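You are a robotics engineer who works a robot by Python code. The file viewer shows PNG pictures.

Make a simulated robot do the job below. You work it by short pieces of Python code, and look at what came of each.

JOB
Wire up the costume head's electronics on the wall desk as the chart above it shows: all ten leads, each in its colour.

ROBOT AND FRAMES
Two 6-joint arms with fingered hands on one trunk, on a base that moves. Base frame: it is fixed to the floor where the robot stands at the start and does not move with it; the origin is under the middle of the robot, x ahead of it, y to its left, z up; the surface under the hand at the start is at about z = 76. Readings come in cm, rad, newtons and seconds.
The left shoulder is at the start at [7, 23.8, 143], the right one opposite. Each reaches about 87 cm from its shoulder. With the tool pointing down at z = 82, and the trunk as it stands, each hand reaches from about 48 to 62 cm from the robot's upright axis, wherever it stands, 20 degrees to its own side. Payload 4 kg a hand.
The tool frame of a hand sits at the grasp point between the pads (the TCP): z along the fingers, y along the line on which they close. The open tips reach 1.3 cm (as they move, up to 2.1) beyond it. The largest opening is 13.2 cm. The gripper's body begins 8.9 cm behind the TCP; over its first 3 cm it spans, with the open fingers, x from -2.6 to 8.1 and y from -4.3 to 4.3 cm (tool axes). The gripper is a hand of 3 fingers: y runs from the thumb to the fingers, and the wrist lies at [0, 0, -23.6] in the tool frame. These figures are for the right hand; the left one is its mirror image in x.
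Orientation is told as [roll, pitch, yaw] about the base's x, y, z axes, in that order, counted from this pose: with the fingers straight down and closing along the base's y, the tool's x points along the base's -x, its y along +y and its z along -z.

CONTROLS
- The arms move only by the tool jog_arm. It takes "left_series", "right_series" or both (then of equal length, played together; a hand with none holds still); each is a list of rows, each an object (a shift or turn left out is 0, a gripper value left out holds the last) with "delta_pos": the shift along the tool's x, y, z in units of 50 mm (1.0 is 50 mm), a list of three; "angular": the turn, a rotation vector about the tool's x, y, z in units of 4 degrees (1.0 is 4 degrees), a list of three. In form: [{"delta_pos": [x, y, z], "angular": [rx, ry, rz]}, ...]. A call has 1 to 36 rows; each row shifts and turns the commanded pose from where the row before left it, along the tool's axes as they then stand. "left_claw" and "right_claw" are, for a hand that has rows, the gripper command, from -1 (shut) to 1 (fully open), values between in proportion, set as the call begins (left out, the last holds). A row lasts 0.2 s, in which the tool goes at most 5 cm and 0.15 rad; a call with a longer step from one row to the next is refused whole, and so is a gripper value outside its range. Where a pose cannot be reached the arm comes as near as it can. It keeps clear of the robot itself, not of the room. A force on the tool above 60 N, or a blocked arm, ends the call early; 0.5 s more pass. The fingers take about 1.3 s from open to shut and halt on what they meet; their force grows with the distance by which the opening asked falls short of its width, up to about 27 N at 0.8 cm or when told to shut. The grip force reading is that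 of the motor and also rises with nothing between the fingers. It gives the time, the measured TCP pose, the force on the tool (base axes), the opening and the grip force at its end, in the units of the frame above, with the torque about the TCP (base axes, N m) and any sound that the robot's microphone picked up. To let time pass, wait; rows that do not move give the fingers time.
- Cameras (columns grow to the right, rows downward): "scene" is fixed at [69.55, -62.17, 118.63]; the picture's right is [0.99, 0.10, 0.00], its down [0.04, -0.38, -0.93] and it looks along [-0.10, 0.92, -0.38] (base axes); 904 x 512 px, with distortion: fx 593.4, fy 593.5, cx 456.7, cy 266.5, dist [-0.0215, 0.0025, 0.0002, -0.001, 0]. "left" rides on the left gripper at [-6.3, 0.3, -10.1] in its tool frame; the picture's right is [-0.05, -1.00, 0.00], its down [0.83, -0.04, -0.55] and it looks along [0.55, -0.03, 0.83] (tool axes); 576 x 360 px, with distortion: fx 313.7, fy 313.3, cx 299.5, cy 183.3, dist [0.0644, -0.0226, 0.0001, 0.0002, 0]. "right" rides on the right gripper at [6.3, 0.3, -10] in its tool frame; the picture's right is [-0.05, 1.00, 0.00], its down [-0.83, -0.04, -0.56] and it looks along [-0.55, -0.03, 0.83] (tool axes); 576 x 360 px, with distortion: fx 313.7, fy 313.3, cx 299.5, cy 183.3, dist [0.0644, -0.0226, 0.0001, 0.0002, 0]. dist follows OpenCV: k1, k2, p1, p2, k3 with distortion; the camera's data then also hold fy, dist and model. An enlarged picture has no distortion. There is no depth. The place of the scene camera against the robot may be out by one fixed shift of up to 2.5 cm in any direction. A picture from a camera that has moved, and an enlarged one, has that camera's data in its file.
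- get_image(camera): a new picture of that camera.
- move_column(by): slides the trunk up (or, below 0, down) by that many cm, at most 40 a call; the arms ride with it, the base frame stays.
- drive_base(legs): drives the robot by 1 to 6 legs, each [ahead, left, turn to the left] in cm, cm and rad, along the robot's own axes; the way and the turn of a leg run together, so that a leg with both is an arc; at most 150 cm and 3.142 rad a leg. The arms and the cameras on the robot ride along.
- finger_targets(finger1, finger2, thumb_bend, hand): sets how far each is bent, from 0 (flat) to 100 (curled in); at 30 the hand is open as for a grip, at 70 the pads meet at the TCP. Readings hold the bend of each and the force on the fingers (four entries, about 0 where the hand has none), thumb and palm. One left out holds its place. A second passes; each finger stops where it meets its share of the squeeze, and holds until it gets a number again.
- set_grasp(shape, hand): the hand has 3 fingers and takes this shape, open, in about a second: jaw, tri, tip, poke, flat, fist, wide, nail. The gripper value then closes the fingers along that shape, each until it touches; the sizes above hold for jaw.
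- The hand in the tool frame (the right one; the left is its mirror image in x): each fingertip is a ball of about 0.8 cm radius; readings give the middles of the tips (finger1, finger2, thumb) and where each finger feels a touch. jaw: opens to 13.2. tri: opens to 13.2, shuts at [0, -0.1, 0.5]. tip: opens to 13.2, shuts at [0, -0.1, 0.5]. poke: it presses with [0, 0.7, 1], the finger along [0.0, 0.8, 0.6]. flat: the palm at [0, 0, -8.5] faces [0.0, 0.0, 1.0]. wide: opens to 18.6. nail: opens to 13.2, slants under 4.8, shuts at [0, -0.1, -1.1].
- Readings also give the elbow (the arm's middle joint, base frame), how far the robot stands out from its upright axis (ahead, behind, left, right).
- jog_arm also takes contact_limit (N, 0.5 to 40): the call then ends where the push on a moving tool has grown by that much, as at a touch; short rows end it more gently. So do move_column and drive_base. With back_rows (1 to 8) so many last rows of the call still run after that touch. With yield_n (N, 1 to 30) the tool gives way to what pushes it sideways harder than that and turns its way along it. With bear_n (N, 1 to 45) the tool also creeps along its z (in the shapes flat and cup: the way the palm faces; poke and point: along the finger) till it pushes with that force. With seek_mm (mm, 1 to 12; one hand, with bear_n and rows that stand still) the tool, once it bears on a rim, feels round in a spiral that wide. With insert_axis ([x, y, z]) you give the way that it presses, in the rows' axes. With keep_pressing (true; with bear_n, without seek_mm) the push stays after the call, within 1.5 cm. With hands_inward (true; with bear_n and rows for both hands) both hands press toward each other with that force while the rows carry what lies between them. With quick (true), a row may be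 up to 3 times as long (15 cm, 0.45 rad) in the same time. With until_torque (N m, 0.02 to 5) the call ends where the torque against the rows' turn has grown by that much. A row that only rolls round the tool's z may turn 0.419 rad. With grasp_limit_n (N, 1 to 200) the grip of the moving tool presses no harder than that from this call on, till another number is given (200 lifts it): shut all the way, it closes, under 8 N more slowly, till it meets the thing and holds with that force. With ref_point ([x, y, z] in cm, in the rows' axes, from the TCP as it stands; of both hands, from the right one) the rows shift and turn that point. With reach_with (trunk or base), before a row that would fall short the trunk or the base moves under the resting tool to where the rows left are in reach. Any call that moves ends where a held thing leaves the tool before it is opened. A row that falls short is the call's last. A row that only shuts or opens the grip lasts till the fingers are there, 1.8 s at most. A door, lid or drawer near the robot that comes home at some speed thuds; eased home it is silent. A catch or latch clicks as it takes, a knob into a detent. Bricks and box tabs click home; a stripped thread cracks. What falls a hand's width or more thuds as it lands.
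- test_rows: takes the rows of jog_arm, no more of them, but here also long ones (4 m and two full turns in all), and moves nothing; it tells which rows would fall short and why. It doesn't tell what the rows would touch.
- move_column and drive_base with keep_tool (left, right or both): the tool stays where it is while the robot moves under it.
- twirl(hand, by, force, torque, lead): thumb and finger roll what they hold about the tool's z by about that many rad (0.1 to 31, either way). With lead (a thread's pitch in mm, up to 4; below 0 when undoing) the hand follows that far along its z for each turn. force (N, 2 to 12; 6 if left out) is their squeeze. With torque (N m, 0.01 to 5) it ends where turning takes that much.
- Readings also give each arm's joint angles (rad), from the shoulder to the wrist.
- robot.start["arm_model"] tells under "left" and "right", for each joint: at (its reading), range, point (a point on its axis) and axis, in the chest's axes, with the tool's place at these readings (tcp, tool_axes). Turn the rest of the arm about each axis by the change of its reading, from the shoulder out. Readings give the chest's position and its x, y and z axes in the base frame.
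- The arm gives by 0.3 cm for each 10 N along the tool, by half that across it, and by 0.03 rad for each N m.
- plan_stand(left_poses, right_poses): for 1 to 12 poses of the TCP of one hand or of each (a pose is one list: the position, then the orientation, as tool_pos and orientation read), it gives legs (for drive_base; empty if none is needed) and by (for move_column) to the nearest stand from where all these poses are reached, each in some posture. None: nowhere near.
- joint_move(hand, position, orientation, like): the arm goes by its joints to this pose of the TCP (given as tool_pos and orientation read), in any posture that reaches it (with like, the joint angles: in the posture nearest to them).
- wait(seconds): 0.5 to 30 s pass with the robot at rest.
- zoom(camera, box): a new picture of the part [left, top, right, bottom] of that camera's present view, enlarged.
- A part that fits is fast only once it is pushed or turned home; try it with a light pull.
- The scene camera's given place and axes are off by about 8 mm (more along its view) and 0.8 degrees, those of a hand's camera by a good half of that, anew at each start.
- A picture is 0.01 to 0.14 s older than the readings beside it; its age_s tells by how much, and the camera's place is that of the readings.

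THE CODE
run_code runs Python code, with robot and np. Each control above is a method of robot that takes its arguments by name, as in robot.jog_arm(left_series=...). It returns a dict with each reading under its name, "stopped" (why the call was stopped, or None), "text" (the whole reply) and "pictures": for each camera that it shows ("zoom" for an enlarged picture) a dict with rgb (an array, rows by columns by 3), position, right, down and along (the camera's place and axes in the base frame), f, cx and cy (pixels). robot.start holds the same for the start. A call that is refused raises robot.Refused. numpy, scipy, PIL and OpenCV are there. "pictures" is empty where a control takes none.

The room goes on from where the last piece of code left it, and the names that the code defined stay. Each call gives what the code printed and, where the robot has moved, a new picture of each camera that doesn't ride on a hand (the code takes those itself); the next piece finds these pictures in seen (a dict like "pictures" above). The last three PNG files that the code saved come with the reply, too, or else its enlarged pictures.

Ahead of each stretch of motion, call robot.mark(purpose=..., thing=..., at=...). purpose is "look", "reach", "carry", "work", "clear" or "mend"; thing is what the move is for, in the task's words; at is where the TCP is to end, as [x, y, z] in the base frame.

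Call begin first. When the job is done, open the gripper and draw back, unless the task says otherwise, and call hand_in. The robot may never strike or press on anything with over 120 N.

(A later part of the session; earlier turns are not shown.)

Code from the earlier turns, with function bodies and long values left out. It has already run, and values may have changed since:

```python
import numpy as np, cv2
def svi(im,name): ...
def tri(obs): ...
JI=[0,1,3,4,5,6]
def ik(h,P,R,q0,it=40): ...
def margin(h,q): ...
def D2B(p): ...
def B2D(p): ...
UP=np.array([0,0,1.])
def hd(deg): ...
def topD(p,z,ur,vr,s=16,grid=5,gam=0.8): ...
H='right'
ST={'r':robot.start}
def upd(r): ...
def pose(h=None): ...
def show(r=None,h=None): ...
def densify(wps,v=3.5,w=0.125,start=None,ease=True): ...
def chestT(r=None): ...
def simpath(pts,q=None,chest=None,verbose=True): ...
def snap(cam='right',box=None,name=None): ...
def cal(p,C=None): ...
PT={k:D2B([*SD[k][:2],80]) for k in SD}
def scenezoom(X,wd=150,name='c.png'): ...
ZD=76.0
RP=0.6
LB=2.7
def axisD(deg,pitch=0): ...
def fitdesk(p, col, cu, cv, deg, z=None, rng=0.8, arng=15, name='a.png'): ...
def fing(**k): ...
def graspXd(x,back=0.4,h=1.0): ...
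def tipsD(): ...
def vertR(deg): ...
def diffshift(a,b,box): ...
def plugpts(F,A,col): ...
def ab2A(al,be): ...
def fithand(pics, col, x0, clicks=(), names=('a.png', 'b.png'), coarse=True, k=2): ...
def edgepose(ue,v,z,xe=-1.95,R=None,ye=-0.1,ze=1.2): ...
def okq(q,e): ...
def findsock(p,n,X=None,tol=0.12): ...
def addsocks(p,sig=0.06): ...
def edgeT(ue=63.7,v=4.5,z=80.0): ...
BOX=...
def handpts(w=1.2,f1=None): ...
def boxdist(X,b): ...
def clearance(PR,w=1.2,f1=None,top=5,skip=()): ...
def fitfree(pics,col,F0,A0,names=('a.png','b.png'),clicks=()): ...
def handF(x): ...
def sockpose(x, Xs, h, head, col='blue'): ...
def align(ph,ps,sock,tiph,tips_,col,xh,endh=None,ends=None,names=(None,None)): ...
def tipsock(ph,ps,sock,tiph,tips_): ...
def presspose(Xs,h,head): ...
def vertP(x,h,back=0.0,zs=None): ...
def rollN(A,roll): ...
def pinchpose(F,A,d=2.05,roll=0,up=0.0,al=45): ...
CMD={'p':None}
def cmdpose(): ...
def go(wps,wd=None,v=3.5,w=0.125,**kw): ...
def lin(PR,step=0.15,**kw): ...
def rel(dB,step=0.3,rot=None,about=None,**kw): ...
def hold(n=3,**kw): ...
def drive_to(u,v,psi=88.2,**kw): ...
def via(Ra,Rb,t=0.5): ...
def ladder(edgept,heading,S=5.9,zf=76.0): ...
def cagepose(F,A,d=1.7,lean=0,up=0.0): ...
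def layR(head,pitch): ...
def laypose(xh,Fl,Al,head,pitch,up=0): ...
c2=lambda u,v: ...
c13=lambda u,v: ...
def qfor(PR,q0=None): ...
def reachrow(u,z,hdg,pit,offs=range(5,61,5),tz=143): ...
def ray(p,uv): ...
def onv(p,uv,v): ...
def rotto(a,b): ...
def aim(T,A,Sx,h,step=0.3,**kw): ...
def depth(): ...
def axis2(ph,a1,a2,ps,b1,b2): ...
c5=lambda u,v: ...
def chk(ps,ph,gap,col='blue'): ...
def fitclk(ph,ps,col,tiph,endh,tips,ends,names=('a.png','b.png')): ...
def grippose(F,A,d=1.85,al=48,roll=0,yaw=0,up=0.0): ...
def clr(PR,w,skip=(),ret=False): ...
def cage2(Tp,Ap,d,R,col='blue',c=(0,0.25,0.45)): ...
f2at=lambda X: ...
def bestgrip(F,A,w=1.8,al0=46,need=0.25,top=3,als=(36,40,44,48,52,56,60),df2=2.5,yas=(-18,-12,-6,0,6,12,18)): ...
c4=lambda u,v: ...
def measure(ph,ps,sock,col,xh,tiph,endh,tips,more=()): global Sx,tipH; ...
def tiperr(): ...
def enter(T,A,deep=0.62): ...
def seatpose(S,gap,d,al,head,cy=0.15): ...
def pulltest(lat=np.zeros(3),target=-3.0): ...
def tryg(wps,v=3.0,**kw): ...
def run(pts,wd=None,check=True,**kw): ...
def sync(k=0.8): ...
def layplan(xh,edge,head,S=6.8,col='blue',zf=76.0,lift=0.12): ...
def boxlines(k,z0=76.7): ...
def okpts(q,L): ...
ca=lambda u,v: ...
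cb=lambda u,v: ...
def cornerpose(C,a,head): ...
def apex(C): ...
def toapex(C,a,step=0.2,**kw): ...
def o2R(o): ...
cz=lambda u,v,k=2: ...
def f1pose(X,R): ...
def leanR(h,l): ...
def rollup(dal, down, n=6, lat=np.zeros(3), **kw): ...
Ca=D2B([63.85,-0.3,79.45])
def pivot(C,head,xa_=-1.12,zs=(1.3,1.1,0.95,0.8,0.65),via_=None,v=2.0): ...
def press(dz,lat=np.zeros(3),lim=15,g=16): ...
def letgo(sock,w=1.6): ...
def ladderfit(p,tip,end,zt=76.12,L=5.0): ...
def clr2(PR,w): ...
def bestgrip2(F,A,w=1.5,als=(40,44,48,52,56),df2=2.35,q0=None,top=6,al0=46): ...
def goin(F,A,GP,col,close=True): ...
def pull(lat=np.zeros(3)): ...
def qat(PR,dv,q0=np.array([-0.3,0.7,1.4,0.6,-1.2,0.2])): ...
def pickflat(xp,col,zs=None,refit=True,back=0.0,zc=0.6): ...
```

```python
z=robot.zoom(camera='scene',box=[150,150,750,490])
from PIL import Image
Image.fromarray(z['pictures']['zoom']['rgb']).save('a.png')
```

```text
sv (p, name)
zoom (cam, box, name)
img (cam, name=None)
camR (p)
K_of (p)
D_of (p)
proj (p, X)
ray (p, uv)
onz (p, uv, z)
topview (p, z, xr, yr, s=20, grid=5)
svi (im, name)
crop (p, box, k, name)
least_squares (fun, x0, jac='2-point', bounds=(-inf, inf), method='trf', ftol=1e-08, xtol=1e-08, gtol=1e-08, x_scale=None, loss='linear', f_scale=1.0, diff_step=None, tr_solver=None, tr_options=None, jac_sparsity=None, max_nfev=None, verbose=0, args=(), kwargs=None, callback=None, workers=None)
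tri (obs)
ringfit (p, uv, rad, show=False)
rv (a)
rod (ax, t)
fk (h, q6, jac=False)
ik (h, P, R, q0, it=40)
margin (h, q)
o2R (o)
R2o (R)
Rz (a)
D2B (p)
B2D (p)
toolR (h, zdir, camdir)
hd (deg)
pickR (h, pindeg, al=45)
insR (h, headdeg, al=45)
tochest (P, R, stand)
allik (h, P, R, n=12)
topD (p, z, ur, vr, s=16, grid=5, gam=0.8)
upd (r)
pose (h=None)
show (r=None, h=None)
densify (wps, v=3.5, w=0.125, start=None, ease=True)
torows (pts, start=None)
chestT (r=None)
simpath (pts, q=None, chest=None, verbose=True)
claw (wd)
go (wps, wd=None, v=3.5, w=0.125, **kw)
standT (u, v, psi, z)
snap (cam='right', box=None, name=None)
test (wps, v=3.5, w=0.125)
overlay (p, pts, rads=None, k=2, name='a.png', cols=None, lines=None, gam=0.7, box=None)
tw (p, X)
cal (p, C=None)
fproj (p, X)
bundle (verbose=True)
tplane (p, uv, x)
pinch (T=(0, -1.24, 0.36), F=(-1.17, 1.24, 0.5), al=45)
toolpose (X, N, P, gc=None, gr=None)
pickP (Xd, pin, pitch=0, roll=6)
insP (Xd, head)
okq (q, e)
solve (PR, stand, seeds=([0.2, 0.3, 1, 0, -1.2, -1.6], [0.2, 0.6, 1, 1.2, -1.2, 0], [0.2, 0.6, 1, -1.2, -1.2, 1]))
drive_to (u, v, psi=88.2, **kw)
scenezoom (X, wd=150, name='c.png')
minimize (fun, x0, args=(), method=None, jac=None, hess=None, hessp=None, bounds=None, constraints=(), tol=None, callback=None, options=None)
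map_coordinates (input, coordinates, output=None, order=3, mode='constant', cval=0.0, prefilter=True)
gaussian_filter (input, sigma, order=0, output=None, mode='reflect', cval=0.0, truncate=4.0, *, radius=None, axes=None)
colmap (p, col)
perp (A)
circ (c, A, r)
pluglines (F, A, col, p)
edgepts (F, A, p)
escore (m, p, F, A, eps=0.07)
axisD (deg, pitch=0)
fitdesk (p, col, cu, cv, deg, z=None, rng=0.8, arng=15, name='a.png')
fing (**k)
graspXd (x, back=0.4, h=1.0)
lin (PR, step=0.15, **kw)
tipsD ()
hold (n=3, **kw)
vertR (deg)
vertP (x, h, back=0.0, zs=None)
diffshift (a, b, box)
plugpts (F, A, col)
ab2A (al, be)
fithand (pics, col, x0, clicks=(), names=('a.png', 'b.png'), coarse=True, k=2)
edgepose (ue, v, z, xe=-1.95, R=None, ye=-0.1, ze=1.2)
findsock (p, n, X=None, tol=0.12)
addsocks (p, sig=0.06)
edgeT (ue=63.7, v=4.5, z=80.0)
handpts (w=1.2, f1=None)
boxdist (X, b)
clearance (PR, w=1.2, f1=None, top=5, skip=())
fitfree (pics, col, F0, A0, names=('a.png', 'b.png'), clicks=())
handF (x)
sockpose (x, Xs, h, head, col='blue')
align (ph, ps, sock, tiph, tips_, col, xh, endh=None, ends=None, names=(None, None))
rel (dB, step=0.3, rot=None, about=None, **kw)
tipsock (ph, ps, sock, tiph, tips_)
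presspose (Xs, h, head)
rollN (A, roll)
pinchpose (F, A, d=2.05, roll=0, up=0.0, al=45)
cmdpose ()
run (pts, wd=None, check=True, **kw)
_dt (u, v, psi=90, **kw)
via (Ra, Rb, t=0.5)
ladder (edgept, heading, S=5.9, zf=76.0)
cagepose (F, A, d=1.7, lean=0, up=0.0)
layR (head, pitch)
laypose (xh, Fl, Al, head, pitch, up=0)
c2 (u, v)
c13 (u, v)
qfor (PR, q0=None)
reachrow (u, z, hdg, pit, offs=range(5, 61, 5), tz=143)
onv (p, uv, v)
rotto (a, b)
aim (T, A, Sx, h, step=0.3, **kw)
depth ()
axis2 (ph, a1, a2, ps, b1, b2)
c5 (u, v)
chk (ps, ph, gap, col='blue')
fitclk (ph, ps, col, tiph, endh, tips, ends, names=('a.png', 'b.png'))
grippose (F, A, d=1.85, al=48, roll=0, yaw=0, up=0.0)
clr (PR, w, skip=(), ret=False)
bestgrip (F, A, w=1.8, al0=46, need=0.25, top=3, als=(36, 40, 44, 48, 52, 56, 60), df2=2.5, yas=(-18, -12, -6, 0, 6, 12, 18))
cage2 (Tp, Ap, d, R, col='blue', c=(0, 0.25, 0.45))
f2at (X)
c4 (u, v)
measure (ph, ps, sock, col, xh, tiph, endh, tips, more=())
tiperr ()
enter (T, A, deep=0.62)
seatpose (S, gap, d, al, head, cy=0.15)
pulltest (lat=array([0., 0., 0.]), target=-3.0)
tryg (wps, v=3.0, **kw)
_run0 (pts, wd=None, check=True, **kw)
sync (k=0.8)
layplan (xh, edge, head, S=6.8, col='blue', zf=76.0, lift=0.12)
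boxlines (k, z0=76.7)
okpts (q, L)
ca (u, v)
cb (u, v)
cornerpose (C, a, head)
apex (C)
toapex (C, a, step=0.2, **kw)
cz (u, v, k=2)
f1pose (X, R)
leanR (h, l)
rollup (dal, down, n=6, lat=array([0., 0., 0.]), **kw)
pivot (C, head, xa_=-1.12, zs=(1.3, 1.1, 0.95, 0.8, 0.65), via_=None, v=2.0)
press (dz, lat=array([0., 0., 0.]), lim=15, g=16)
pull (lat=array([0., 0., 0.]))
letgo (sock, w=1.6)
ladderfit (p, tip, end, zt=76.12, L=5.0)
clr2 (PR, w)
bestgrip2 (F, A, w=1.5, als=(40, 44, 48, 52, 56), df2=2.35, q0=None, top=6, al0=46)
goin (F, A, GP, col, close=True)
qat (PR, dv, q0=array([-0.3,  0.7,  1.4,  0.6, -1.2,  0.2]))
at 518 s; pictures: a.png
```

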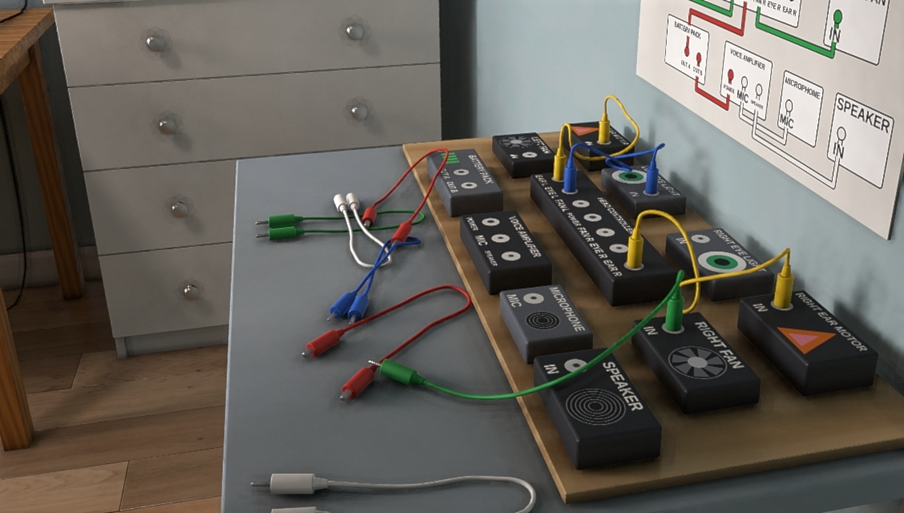

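```python
print(BOX);print({k:B2D(v).round(2).tolist() for k,v in PT.items()});print(LB,RP,ZD)
```

```text
{'bat': (64.0, 69.8, 4.67, 18.6, 79.43), 'amp': (63.85, 69.7, -12.6, -0.3, 79.45), 'mic': (63.92, 69.3, -23.7, -15.55, 79.1), 'spk': (63.6, 69.5, -36.1, -26.2, 79.5), 'ctl': (73.68, 79.9, -17.3, 7.9, 79.63), 'lfan': (73.45, 79.35, 13.4, 23.58, 79.1), 'rfan': (72.9, 78.7, -32.2, -22.5, 79.1), 'leye': (82.4, 88.4, -0.8, 8.2, 79.05), 'reye': (82.2, 88.2, -17.8, -8.2, 79.05), 'lear': (82.4, 88.4, 13, 23, 79.95), 'rear': (82.3, 88.2, -32.5, -22.3, 79.95), 'wall': (90.5, 99, -200, 200, 250), 'board': (62.7, 89.5, -38, 30.5, 76.95), 'desk': (41.8, 90.5, -39.5, 31, 76.0)}
{'spk': [66.28, -28.14, 79.53], 'mic': [66.37, -17.34, 79.12], 'aSPK': [66.45, -10.13, 79.49], 'aMIC': [66.48, -6.33, 79.49], 'aPOW': [66.51, -2.52, 79.48], 'batB': [66.61, 7.16, 79.47], 'batA': [66.65, 11.16, 79.47], 'EARL': [76.58, 6.09, 79.66], 'EYEL': [76.55, 2.58, 79.67], 'FANL': [76.52, -0.91, 79.67], 'POWER': [76.49, -4.36, 79.65], 'FANR': [76.46, -7.92, 79.68], 'EYER': [76.43, -11.38, 79.67], 'EARR': [76.39, -14.9, 79.67], 'rfan': [75.73, -24.43, 79.14], 'rear': [85.19, -24.43, 79.89], 'reye': [85.2, -10.31, 79.07], 'leye': [85.4, 1.33, 79.06], 'lear': [85.51, 15.54, 79.85], 'lfan': [76.04, 15.53, 79.09], 'w1l': [42.85, -32.1, 76.62], 'b2l': [42.95, -12.83, 76.61], 'b2r': [42.91, -15.98, 76.61], 'r1l': [43.49, -19.34, 76.62], 'r1r': [43.44, -22.69, 76.61], 'y1r': [44.07, 18.22, 76.61], 'y1l': [44.54, 21.51, 76.61], 'b1r': [43.7, 24.9, 76.61], 'b1l': [43.21, 28.17, 76.61]}
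2.7 0.6 76.0
at 518 s; pictures: none, as the robot has not moved
```

```python
ph=snap('right',name='a.png')
ps=scenezoom(D2B([54,3,76.5]),300,'b.png')
svi(topD(cal(ph),76.5,(40,70),(-28,24),s=18),'c.png')
```

```text
at 518 s; pictures: a.png, b.png, c.png
```

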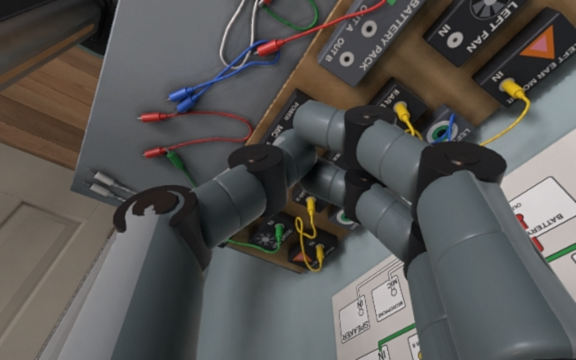

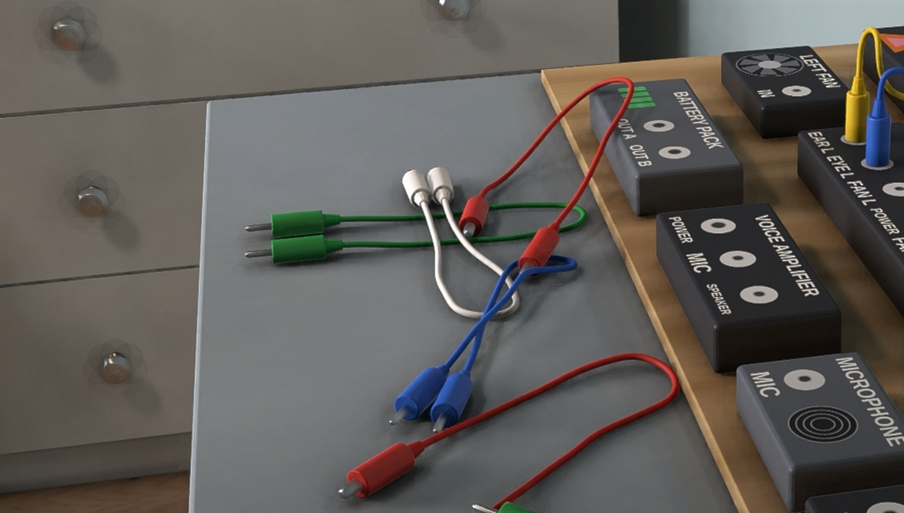

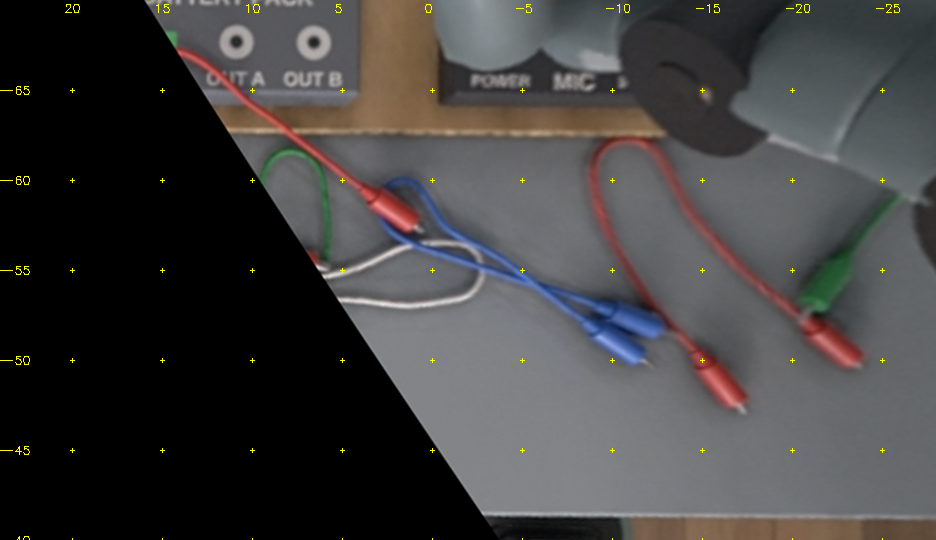

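```python
ps=scenezoom(D2B([56.5,6,76.8]),110,'a.png')
ph=snap('right',box=[190,0,350,100],name='b.png')
svi(topD(cal(ph),76.7,(51,64),(-6,10),s=50,grid=1),'c.png')
```

```text
at 518 s; pictures: a.png, b.png, c.png
```

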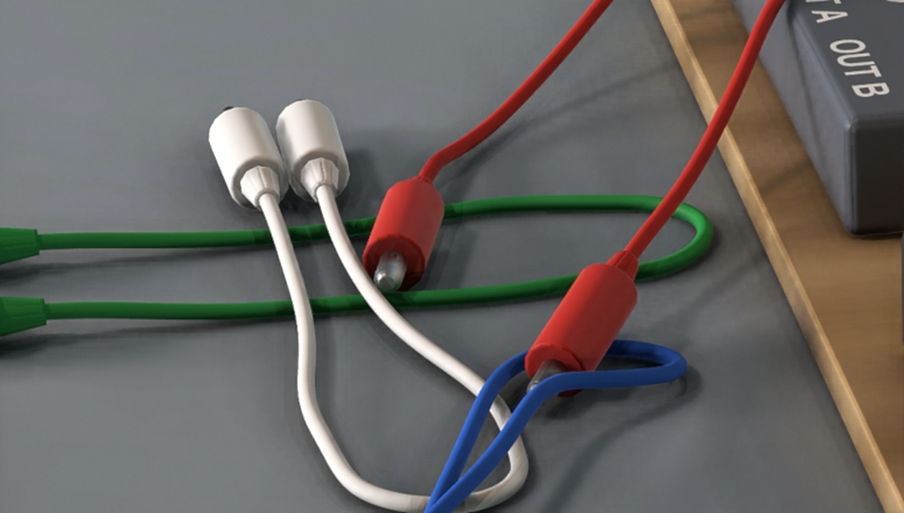

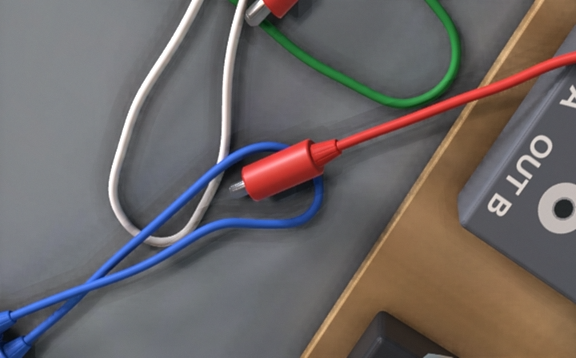

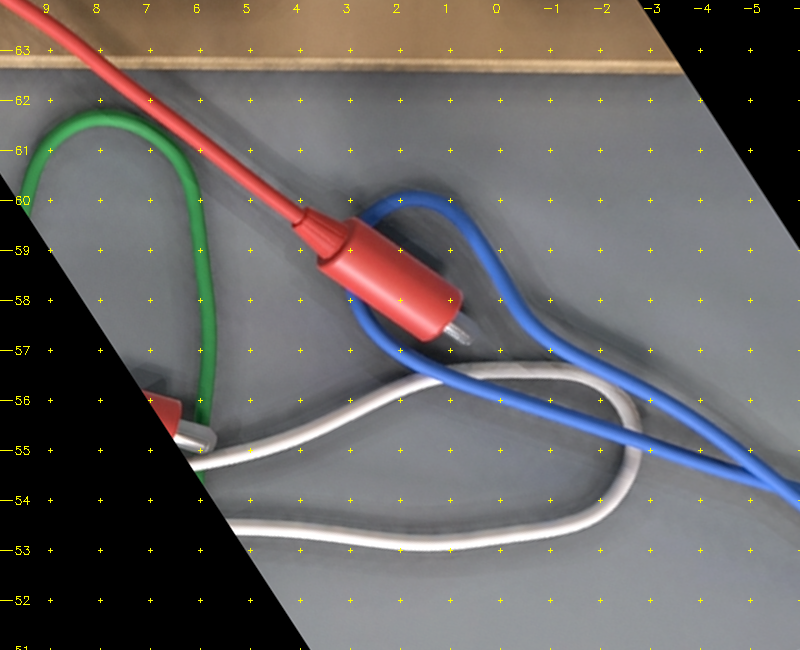

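```python
qh=cal(ph);qs=cal(ps)
def t2(a,b):
    r=tri([(qh,a),(qs,b)]);return r
print(t2((230,188),(529,393)))
X1=t2((230,188),(529,393));X2=t2((337,147),(629,254))
X1=X1[0] if isinstance(X1,tuple) else X1;X2=X2[0] if isinstance(X2,tuple) else X2
print(B2D(X1),B2D(X2),np.linalg.norm(X1-X2))
A0=(X1-X2)/np.linalg.norm(X1-X2)
F,A=fitfree([ph,ps],'red',X1-A0*0.95,A0,clicks=[(0,'tip',(230,188)),(0,'end',(337,147)),(1,'end',(629,254))])
print(ST['r']['right_chest'] if 'right_chest' in ST['r'] else [k for k in ST['r']])
print(chestT()[0],B2D(chestT()[0]))
for hdg in (235,250):
    PR=vertP([58.3,2.3,hdg],1.0)
    c,Rc=chestT();q,e=ik(H,Rc.T@(PR[0]-c+UP*6.3),Rc.T@PR[1],np.array(ST['r'][H+'_joint angles'])[JI],it=80);print(hdg,q.round(2),e,margin(H,q).round(2))
```

```text
(array([54.12627714, 18.19829587, 76.46107481]), [0.07106962743666861, 0.071069627436667])
[57.10073127  0.58166839 76.46107481] [59.55530294  4.1558358  77.38105908] 4.432376986882444
in hand [ -2.41  -4.12  32.73 -47.18 -65.08] score [np.float64(0.26), np.float64(0.56)] click 0.034
   tip s -14.67 dist 29.27 [ -0.89  -8.53 -27.98]
   tip s -13.94 dist 29.52 [ -3.13  -7.87 -28.28]
   tip s -13.15 dist 29.90 [ -1.62  -8.49 -28.63]
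front [57.6   1.22 76.53] heading -123.6 down 13.8
['stopped', 'text', 'time', 'left_tool_pos', 'left_orientation', 'left_force', 'left_torque', 'left_grip_width', 'left_gripper_force', 'left_shape', 'left_bend', 'left_finger forces', 'left_fingertips', 'left_joint angles', 'left_elbow', 'right_tool_pos', 'right_orientation', 'right_force', 'right_torque', 'right_grip_width', 'right_gripper_force', 'right_shape', 'right_bend', 'right_finger forces', 'right_fingertips', 'right_joint angles', 'right_elbow', 'trunk travel left (down, up)', 'robot x, y, heading', 'stands out', 'chest position', 'chest axes', 'heard', 'stops so far', 'pictures']
[ 19.   -16.08 149.16] [ 13.10108054 -21.16431168 149.16      ]
235 [-0.45  0.61  1.53  0.61 -1.09 -1.01] 0.008951514641923912 [0.7  1.01 0.98 2.25 0.92 1.99]
250 [-0.45  0.61  1.53  0.61 -1.09 -1.27] 0.0011793289303167805 [0.7  1.01 0.98 2.25 0.92 1.73]
at 518 s; pictures: a.png, b.png
```

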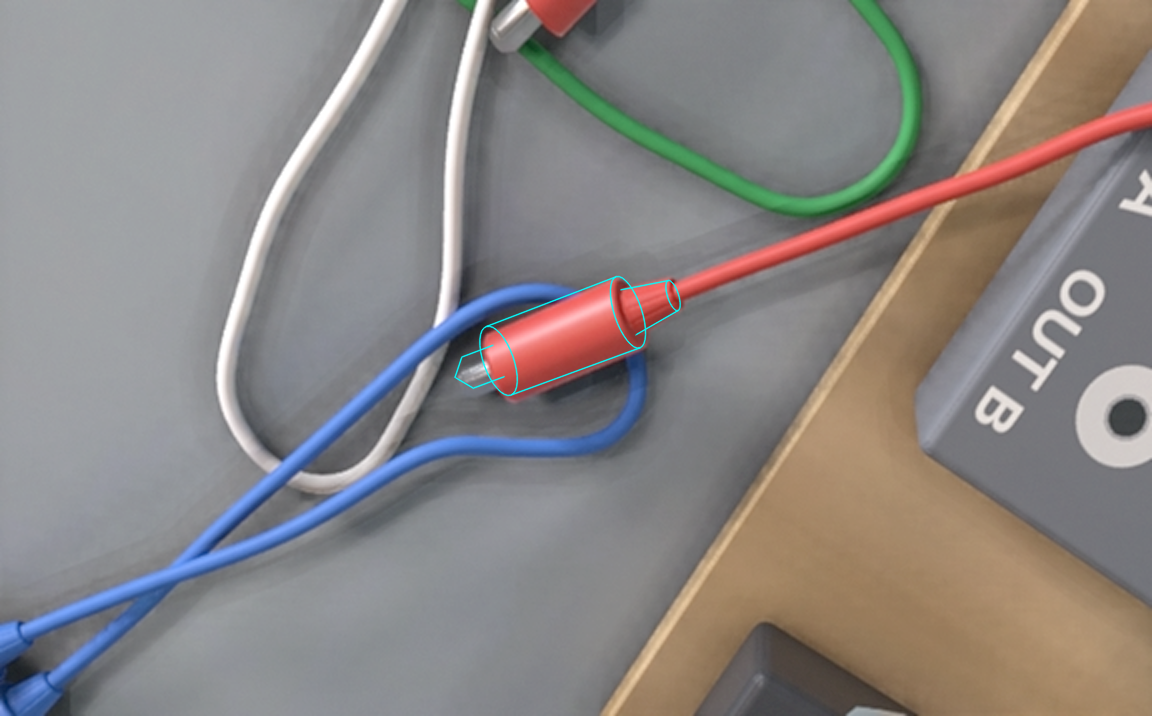

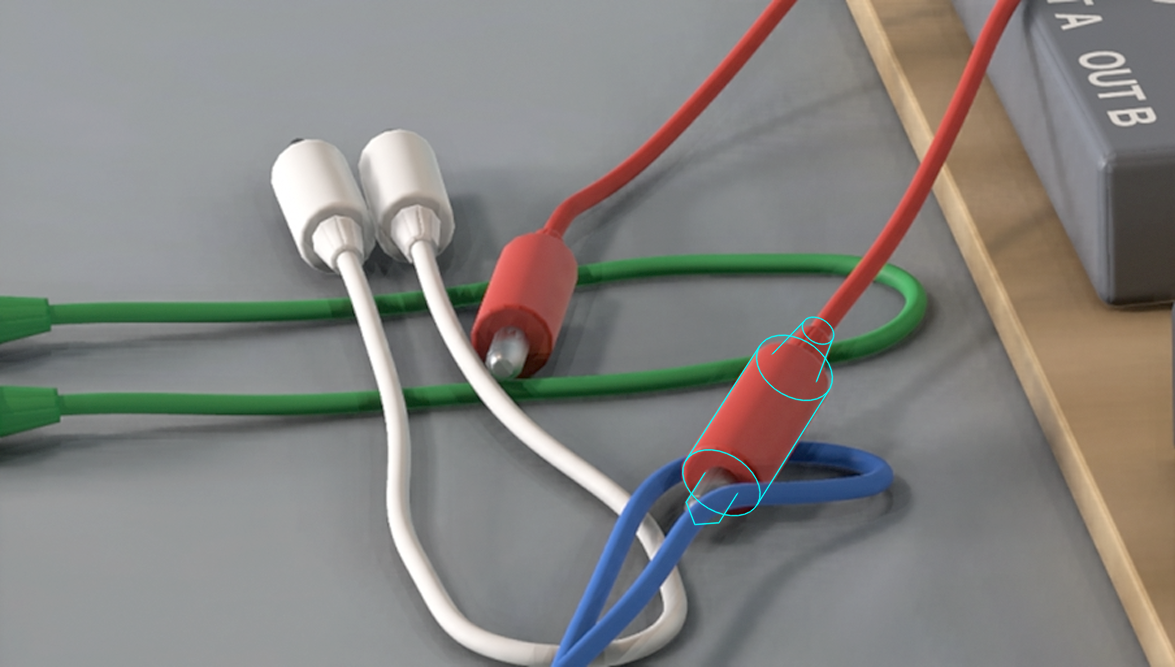

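```python
cen=B2D(F-A*LB/2);a_=B2D(A);xp=np.array([cen[0],cen[1],np.degrees(np.arctan2(a_[1],a_[0]))%360]);print(cen,xp)
PRh=vertP(xp,5)
robot.mark(purpose='mend',thing='dropped red lead: its top plug',at=PRh[0].round(1).tolist())
upd(robot.move_column(by=-6.3));CMD['p']=None;show()
print(B2D(chestT()[0]))
Pn,Rn=pose()
wps=[(D2B([56.5,6,92]),via(Rn,PRh[1],0.55)),PRh]
pts=densify(wps,4,0.14,start=cmdpose());simpath(pts)
```

```text
[58.32834235  2.30910043 76.85467421] [ 58.32834235   2.30910043 236.41351305]
t 519.1 stop None | D [ 58.1   10.03 102.83] o [-0.009, -0.12, -0.63] F [ 0.5 -0.2  1.1] w 0.0 gf 5.2 ff [0.0, 0.1, 0.0, 0.0, 0.0, 0.0] q [-0.39  1.33  2.08  1.16 -1.46  1.42]
[ 13.21781738 -21.12863942 142.93      ]
sim n 15 err 0.00 marg [0.61 1.12 0.43 1.77 0.48 1.68] maxdq 0.19 min|q5| 1.14 qend [-0.53  0.72  1.69  0.67 -1.14 -0.93]
at 519 s; pictures: scene
```

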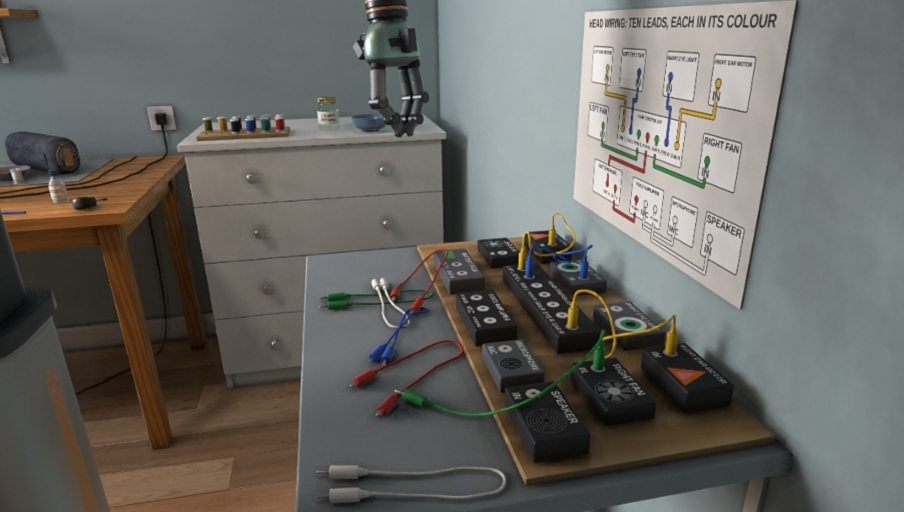

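```python
PRh=vertP(xp,4.5)
print(clr(vertP(xp,0.9),1.8,ret=True))
go([(D2B([57.5,5.5,90]),via(Rn,PRh[1],0.6)),PRh],wd=1.8,v=4,w=0.14,grasp_limit_n=5)
ph=snap('right');ps=scenezoom(F-A*1.3,90,'b.png')
F,A=fitfree([ph,ps],'red',F,A);print(tipsD())
```

```text
(np.float64(-0.17999999999999544), ('thnail', 'desk'))
t 522.6 stop None | D [58.43  2.36 80.94] o [-0.004, -0.003, 1.304] F [-0.3 -0.  -0.5] w 1.6 gf 0.0 ff [0.1, 0.1, 0.0, 0.0, 0.0, 0.1] q [-0.53  0.71  1.67  0.67 -1.12 -0.94]
   lag [ 0.13  0.03 -0.03]
in hand [ 0.16  0.08  4.08 79.03 -1.  ] score [np.float64(0.5), np.float64(0.6)] click 0.0
   tip s 0.28 dist 3.91 [ 0.71  1.6  -3.5 ]
   tip s -1.99 dist 3.52 [ 0.63  1.58 -3.08]
   tip s -0.81 dist 4.06 [ 0.65 -1.89 -3.54]
front [57.59  1.12 76.59] heading -122.2 down 11.1
[[56.4   2.33 80.29]
 [57.65  4.27 80.32]
 [59.92  1.37 80.56]]
at 523 s; pictures: scene, a.png, b.png
```

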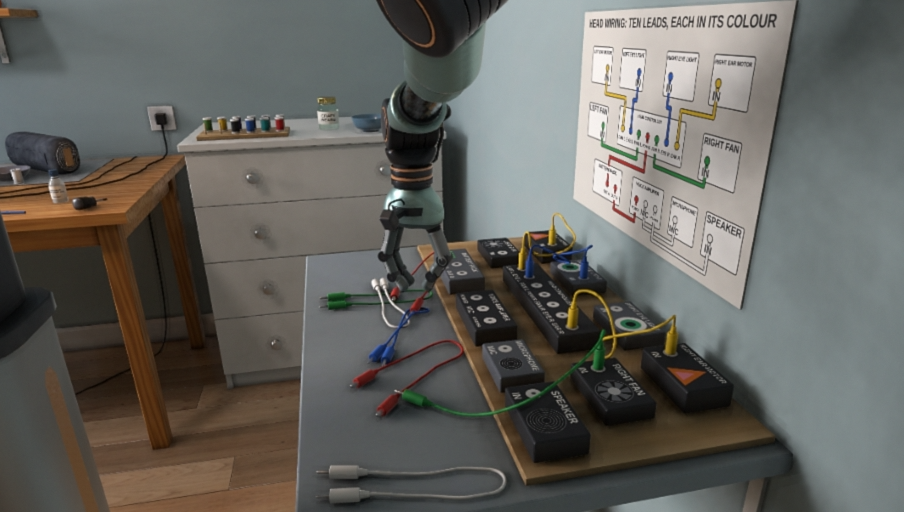

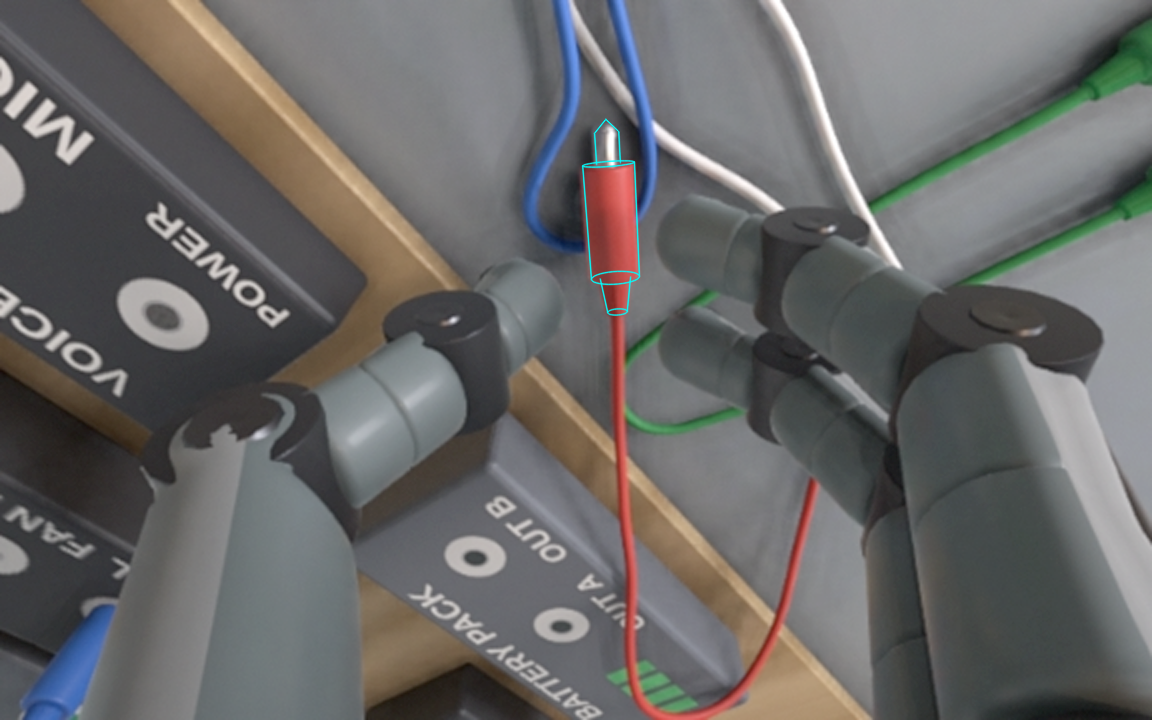

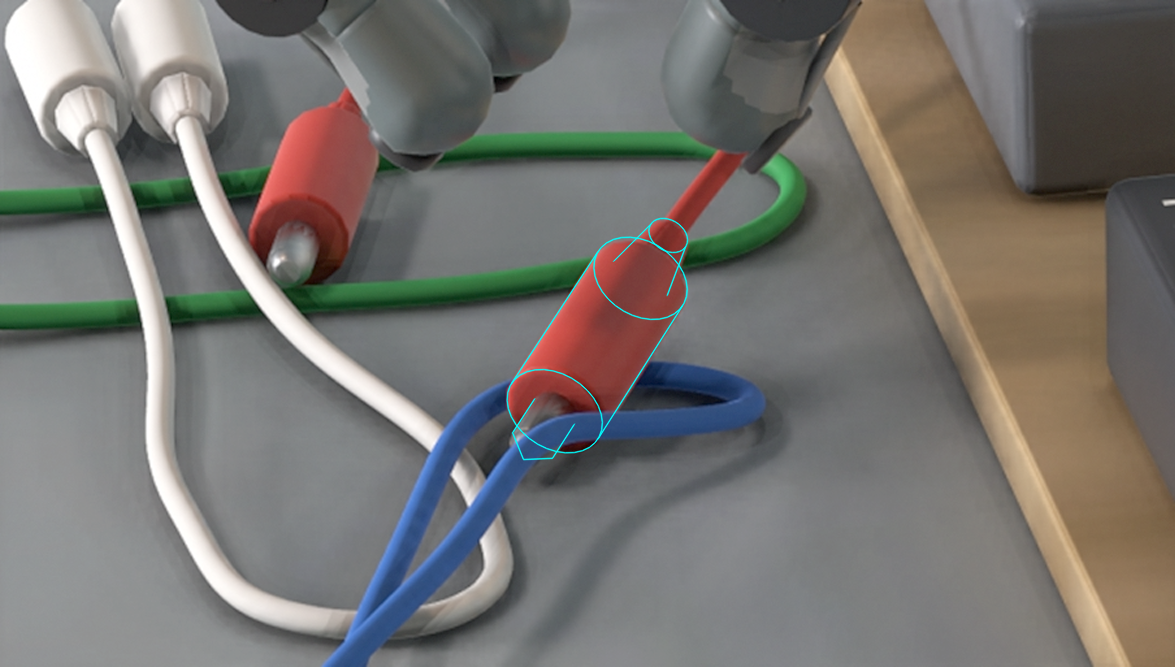

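```python
cen=B2D(F-A*LB/2);a_=B2D(A);xp=np.array([cen[0],cen[1],np.degrees(np.arctan2(a_[1],a_[0]))%360]);print(cen,xp)
P1,R1=vertP(xp,1.0,back=0.05)
robot.mark(purpose='reach',thing='red lead: top plug',at=P1.round(1).tolist())
Pa,Ra=cmdpose();off=(Pa-pose()[0])*0.5;off[2]=0;P1=P1+off
r=run([(P1+UP*h,R1) for h in (2.6,1.7,1.0,0.55,0.25,0.08,0)],contact_limit=3)
print(tipsD(),ST['r'].get('right_touch'))
ph=snap('right',box=[200,50,400,200],name='a.png');ps=scenezoom(F-A*1.3,90,'b.png')
```

```text
[58.29472049  2.23917642 76.85193858] [ 58.29472049   2.23917642 237.78210554]
t 525.2 stop stopped in row 7 (right hand): the force on the tool changed by as much as was asked; the commanded pose now lies on the row's line, as far along as the tool got | D [58.41  2.28 77.71] o [0.004, 0.002, 1.322] F [ 0.2 -0.3 -0.1] w 1.64 gf 0.1 ff [0.1, 0.1, 0.0, 0.0, 0.0, 0.0] q [-0.46  0.62  1.54  0.63 -1.08 -1.06]
[[56.38  2.15 77.15]
 [57.6   4.18 77.09]
 [59.92  1.32 77.31]] None
at 525 s; pictures: scene, a.png, b.png
```

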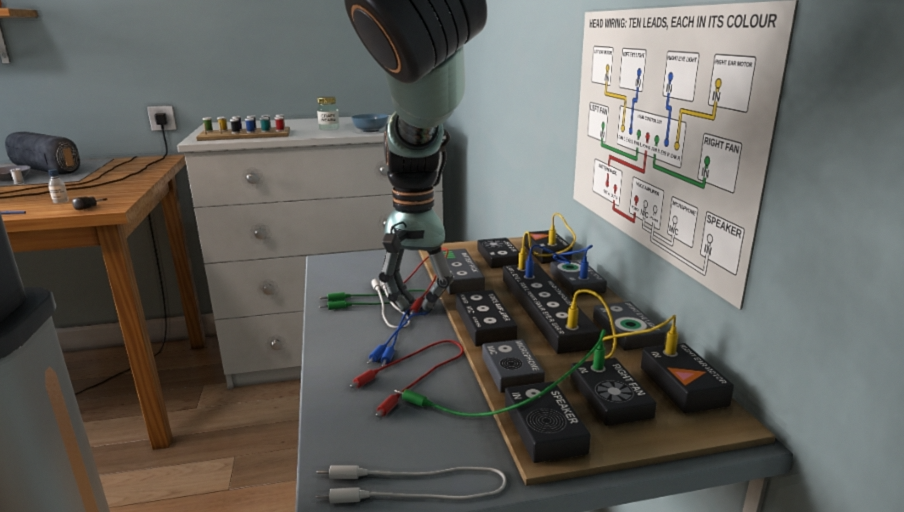

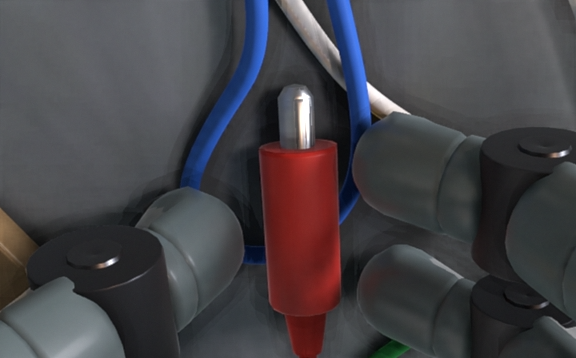

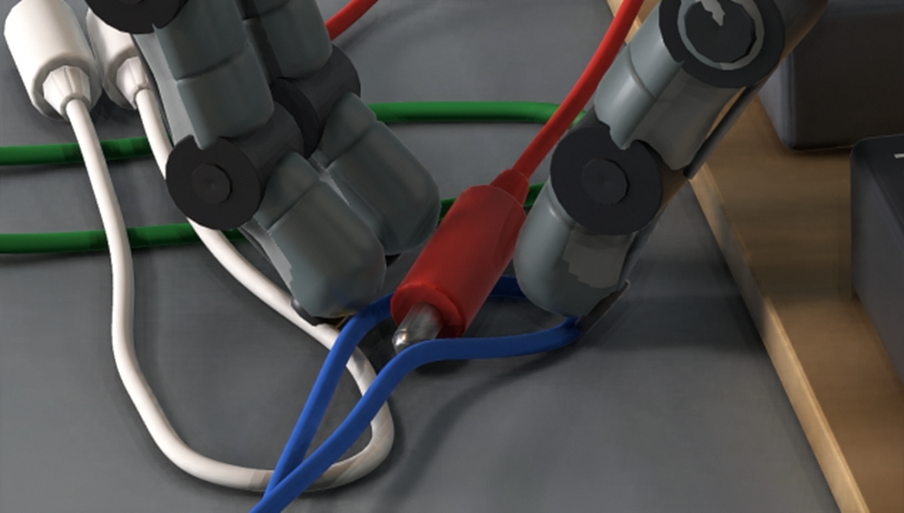

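```python
hold(1,right_claw=-1,grasp_limit_n=5,bear_n=2)
print(ST['r']['right_fingertips'],ST['r'].get('right_touch'),tipsD())
ph=snap('right',box=[200,50,400,200]);ps=scenezoom(F-A*1.3,90,'b.png')
xh=fithand([ph,ps],'red',np.array([0,0,0.7,79,0.]))
```

```text
t 526.2 stop None | D [58.32  2.36 77.64] o [0.004, 0.002, 1.322] F [ 0.2 -0.3  2.5] w 0.43 gf 4.8 ff [2.3, 2.4, 0.1, 0.0, 4.8, 0.0] q [-0.46  0.62  1.54  0.63 -1.09 -1.06]
[[1.28, 1.12, 0.61], [-1.25, 1.13, 0.58], [0.03, -1.47, 0.55]] [[1.2, 0.48, 0.76], [-1.15, 0.54, 0.64], [0.04, -0.73, 0.72]] [[56.69  1.88 77.04]
 [58.03  4.02 77.06]
 [59.55  1.55 77.08]]
in hand [ 0.   -0.08  0.86 81.42 -0.46] score [np.float64(0.4), np.float64(0.38)] click 0.0
   tip s 1.22 dist 1.29 [ 0.08  1.21 -0.43]
   tip s -1.29 dist 1.20 [ 0.02  1.2  -0.09]
   tip s -0.01 dist 1.43 [ 0.04 -1.39 -0.31]
at 527 s; pictures: scene, z.png, a.png, b.png
```

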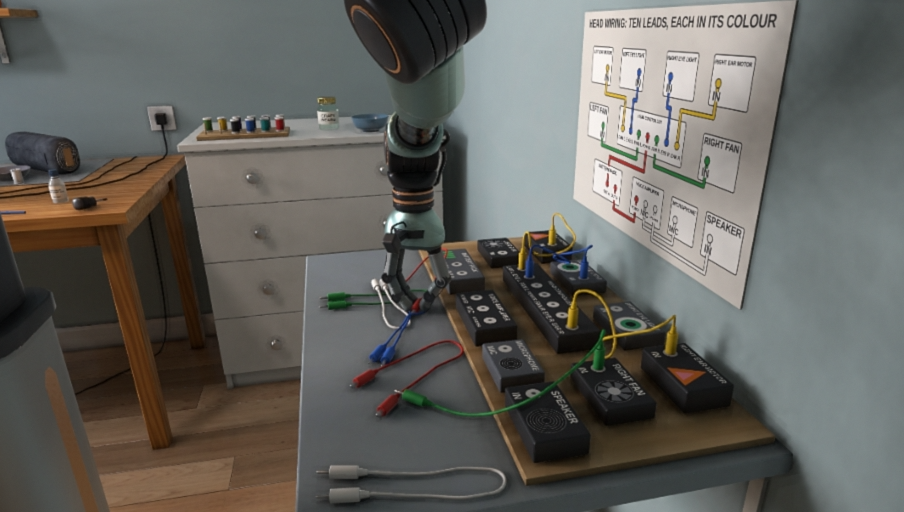

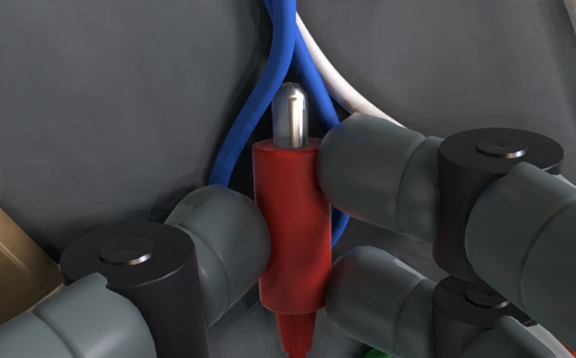

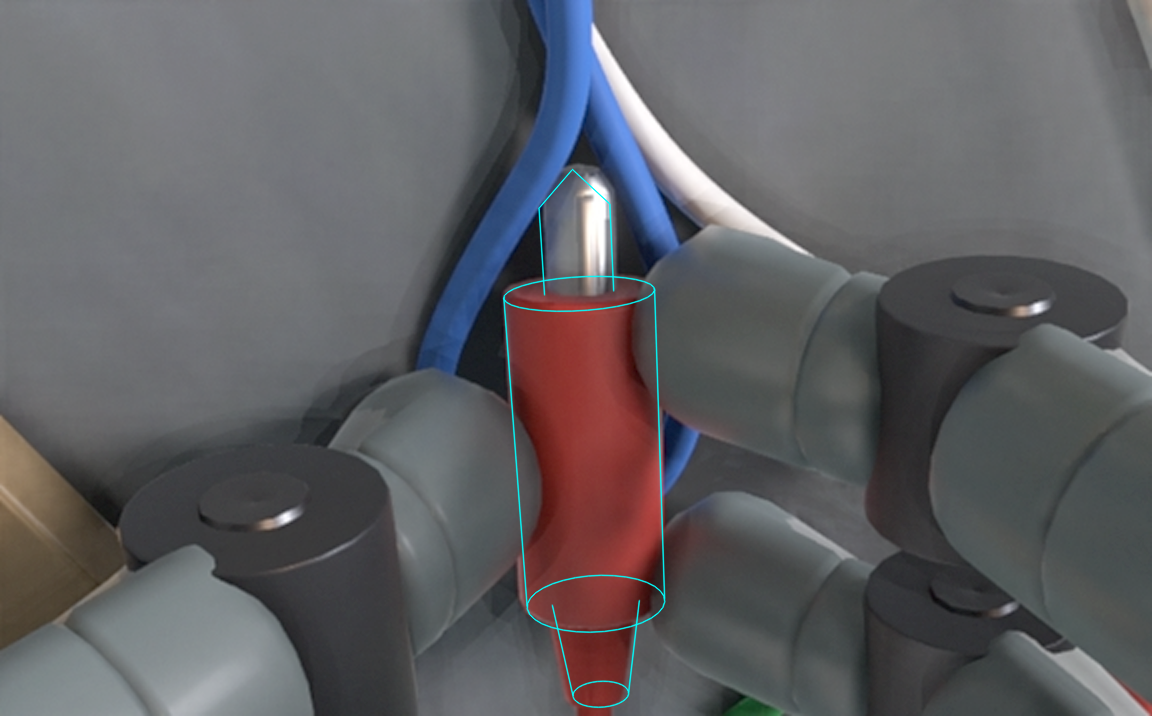

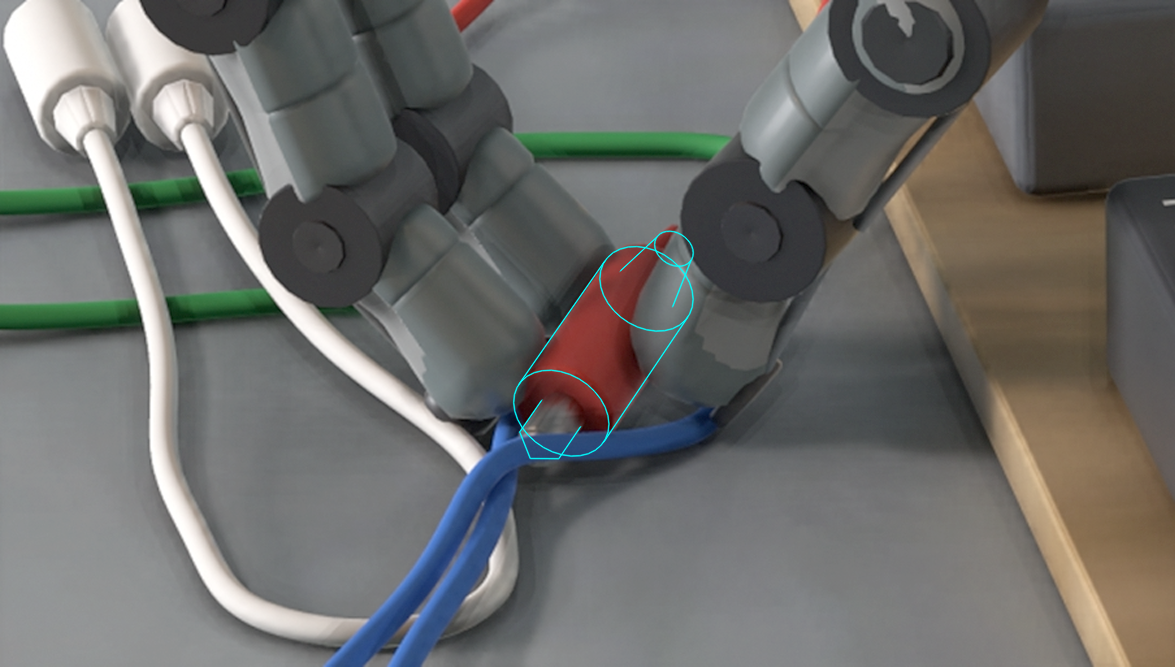

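```python
Pn,Rn=pose()
robot.mark(purpose='carry',thing='red lead: first plug, to the amplifier corner',at=cornerpose(Ca,(-1.05,-0.2,1.7),185)[0].round(1).tolist())
back=-hd(237)
run([(Pn+UP*h+back*b,Rn) for h,b in ((0.2,0.03),(0.6,0.12),(1.2,0.25),(2.0,0.35),(2.9,0.4),(3.6,0.4),(4.0,0.4))],wd=0,grasp_limit_n=5)
ph=snap('right',name='a.png');ps=scenezoom(D2B([59,5,78]),200,'b.png');print(ST['r']['right_fingertips'])
```

```text
t 528.3 stop None | D [58.51  2.73 81.74] o [0.004, 0.003, 1.326] F [-0.3  0.4 -0.1] w 0.46 gf 4.9 ff [2.8, 2.9, 0.1, 0.1, 5.6, 0.0] q [-0.53  0.73  1.68  0.7  -1.13 -0.96]
   lag [-0.03  0.04  0.1 ]
[[1.28, 1.12, 0.61], [-1.25, 1.13, 0.58], [-0.04, -1.25, 0.44]]
at 528 s; pictures: scene, a.png, b.png
```

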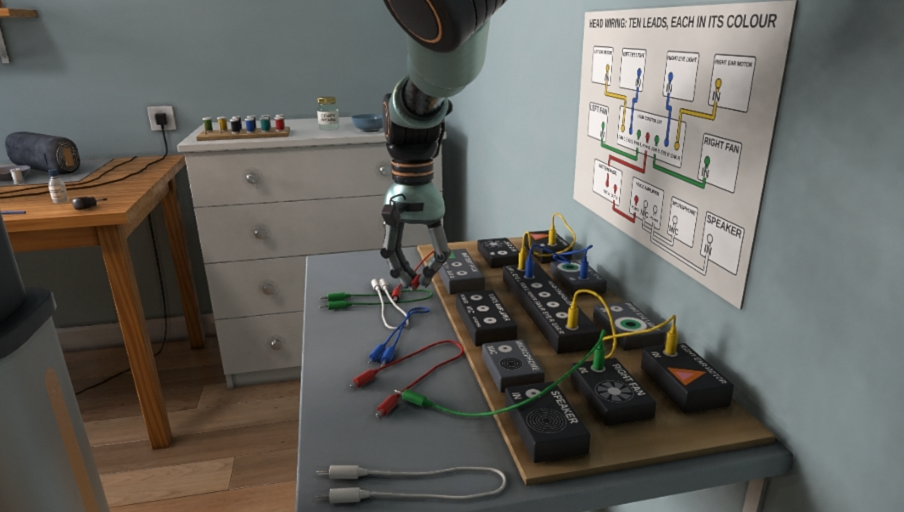

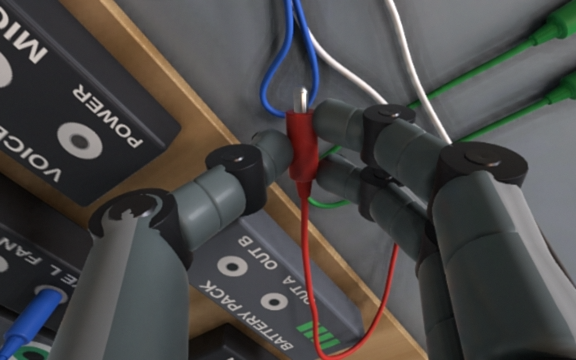

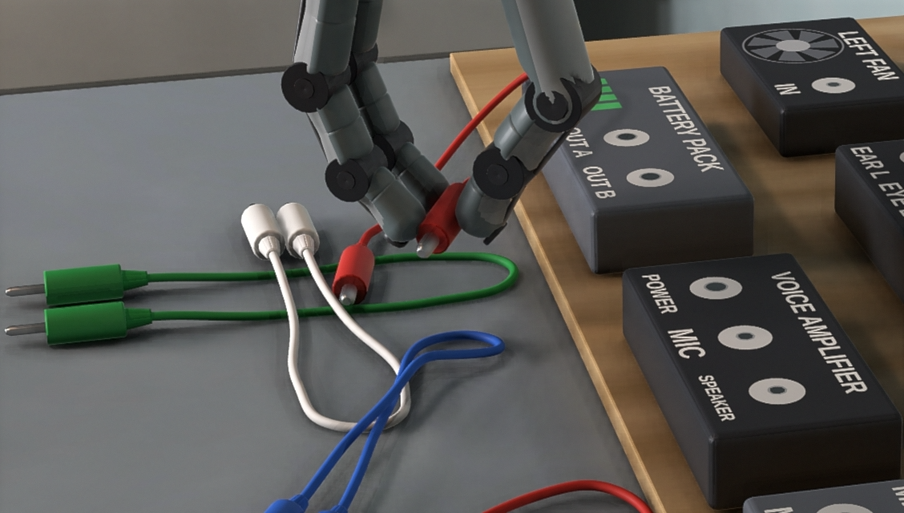

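```python
head=178
PRh=cornerpose(Ca,(-1.05,-0.2,1.7),head)
Pn,Rn=pose()
pivot(Ca,head,xa_=-1.05,zs=(1.3,1.1,0.9,0.7,0.55,0.4),via_=[(D2B([60.8,1.0,82.4]),via(Rn,PRh[1],0.7)),(PRh[0]+UP*0.7,PRh[1])])
ph=snap('right',box=[200,30,400,200],name='a.png');ps=scenezoom(pose()[0],110,'b.png')
```

```text
sim n 10 err 0.01 marg [0.53 1.13 0.81 2.03 0.87 2.12] maxdq 0.13 min|q5| 1.00 qend [-0.6   0.84  1.61  0.82 -1.    0.05]
min clr (np.float64(1.3081859088216077), ('thnail', 'amp'))
t 530.7 stop None | D [62.84 -0.29 80.98] o [0.006, -0.001, 0.275] F [0.5 1.1 0.2] w 0.45 gf 5.3 ff [2.8, 3.0, 0.0, 0.0, 5.7, 0.0] q [-0.62  0.85  1.61  0.82 -0.97  0.05]
   lag [ 0.04 -0.23 -0.17]
apex [-1.    0.02  1.53] [[1.28, 1.12, 0.61], [-1.25, 1.13, 0.58], [-0.04, -1.25, 0.44]]
t 533.1 stop None | D [62.91 -0.01 79.8 ] o [-0.004, 0.0, 0.278] F [-2.3  0.7  0.6] w 0.3 gf 4.5 ff [0.1, 3.8, 0.0, 0.1, 4.3, 0.0] q [-0.57  0.8   1.56  0.8  -1.   -0.  ]
   lag [ 0.11 -0.01 -0.1 ]
apex [-0.95 -0.25  0.35] [[1.18, 0.69, 0.54], [-1.25, 1.13, 0.58], [-0.02, -1.13, 0.47]] [None, [-0.83, 0.59, 0.37], [-0.23, -0.42, 0.5]]
at 533 s; pictures: scene, a.png, b.png
```

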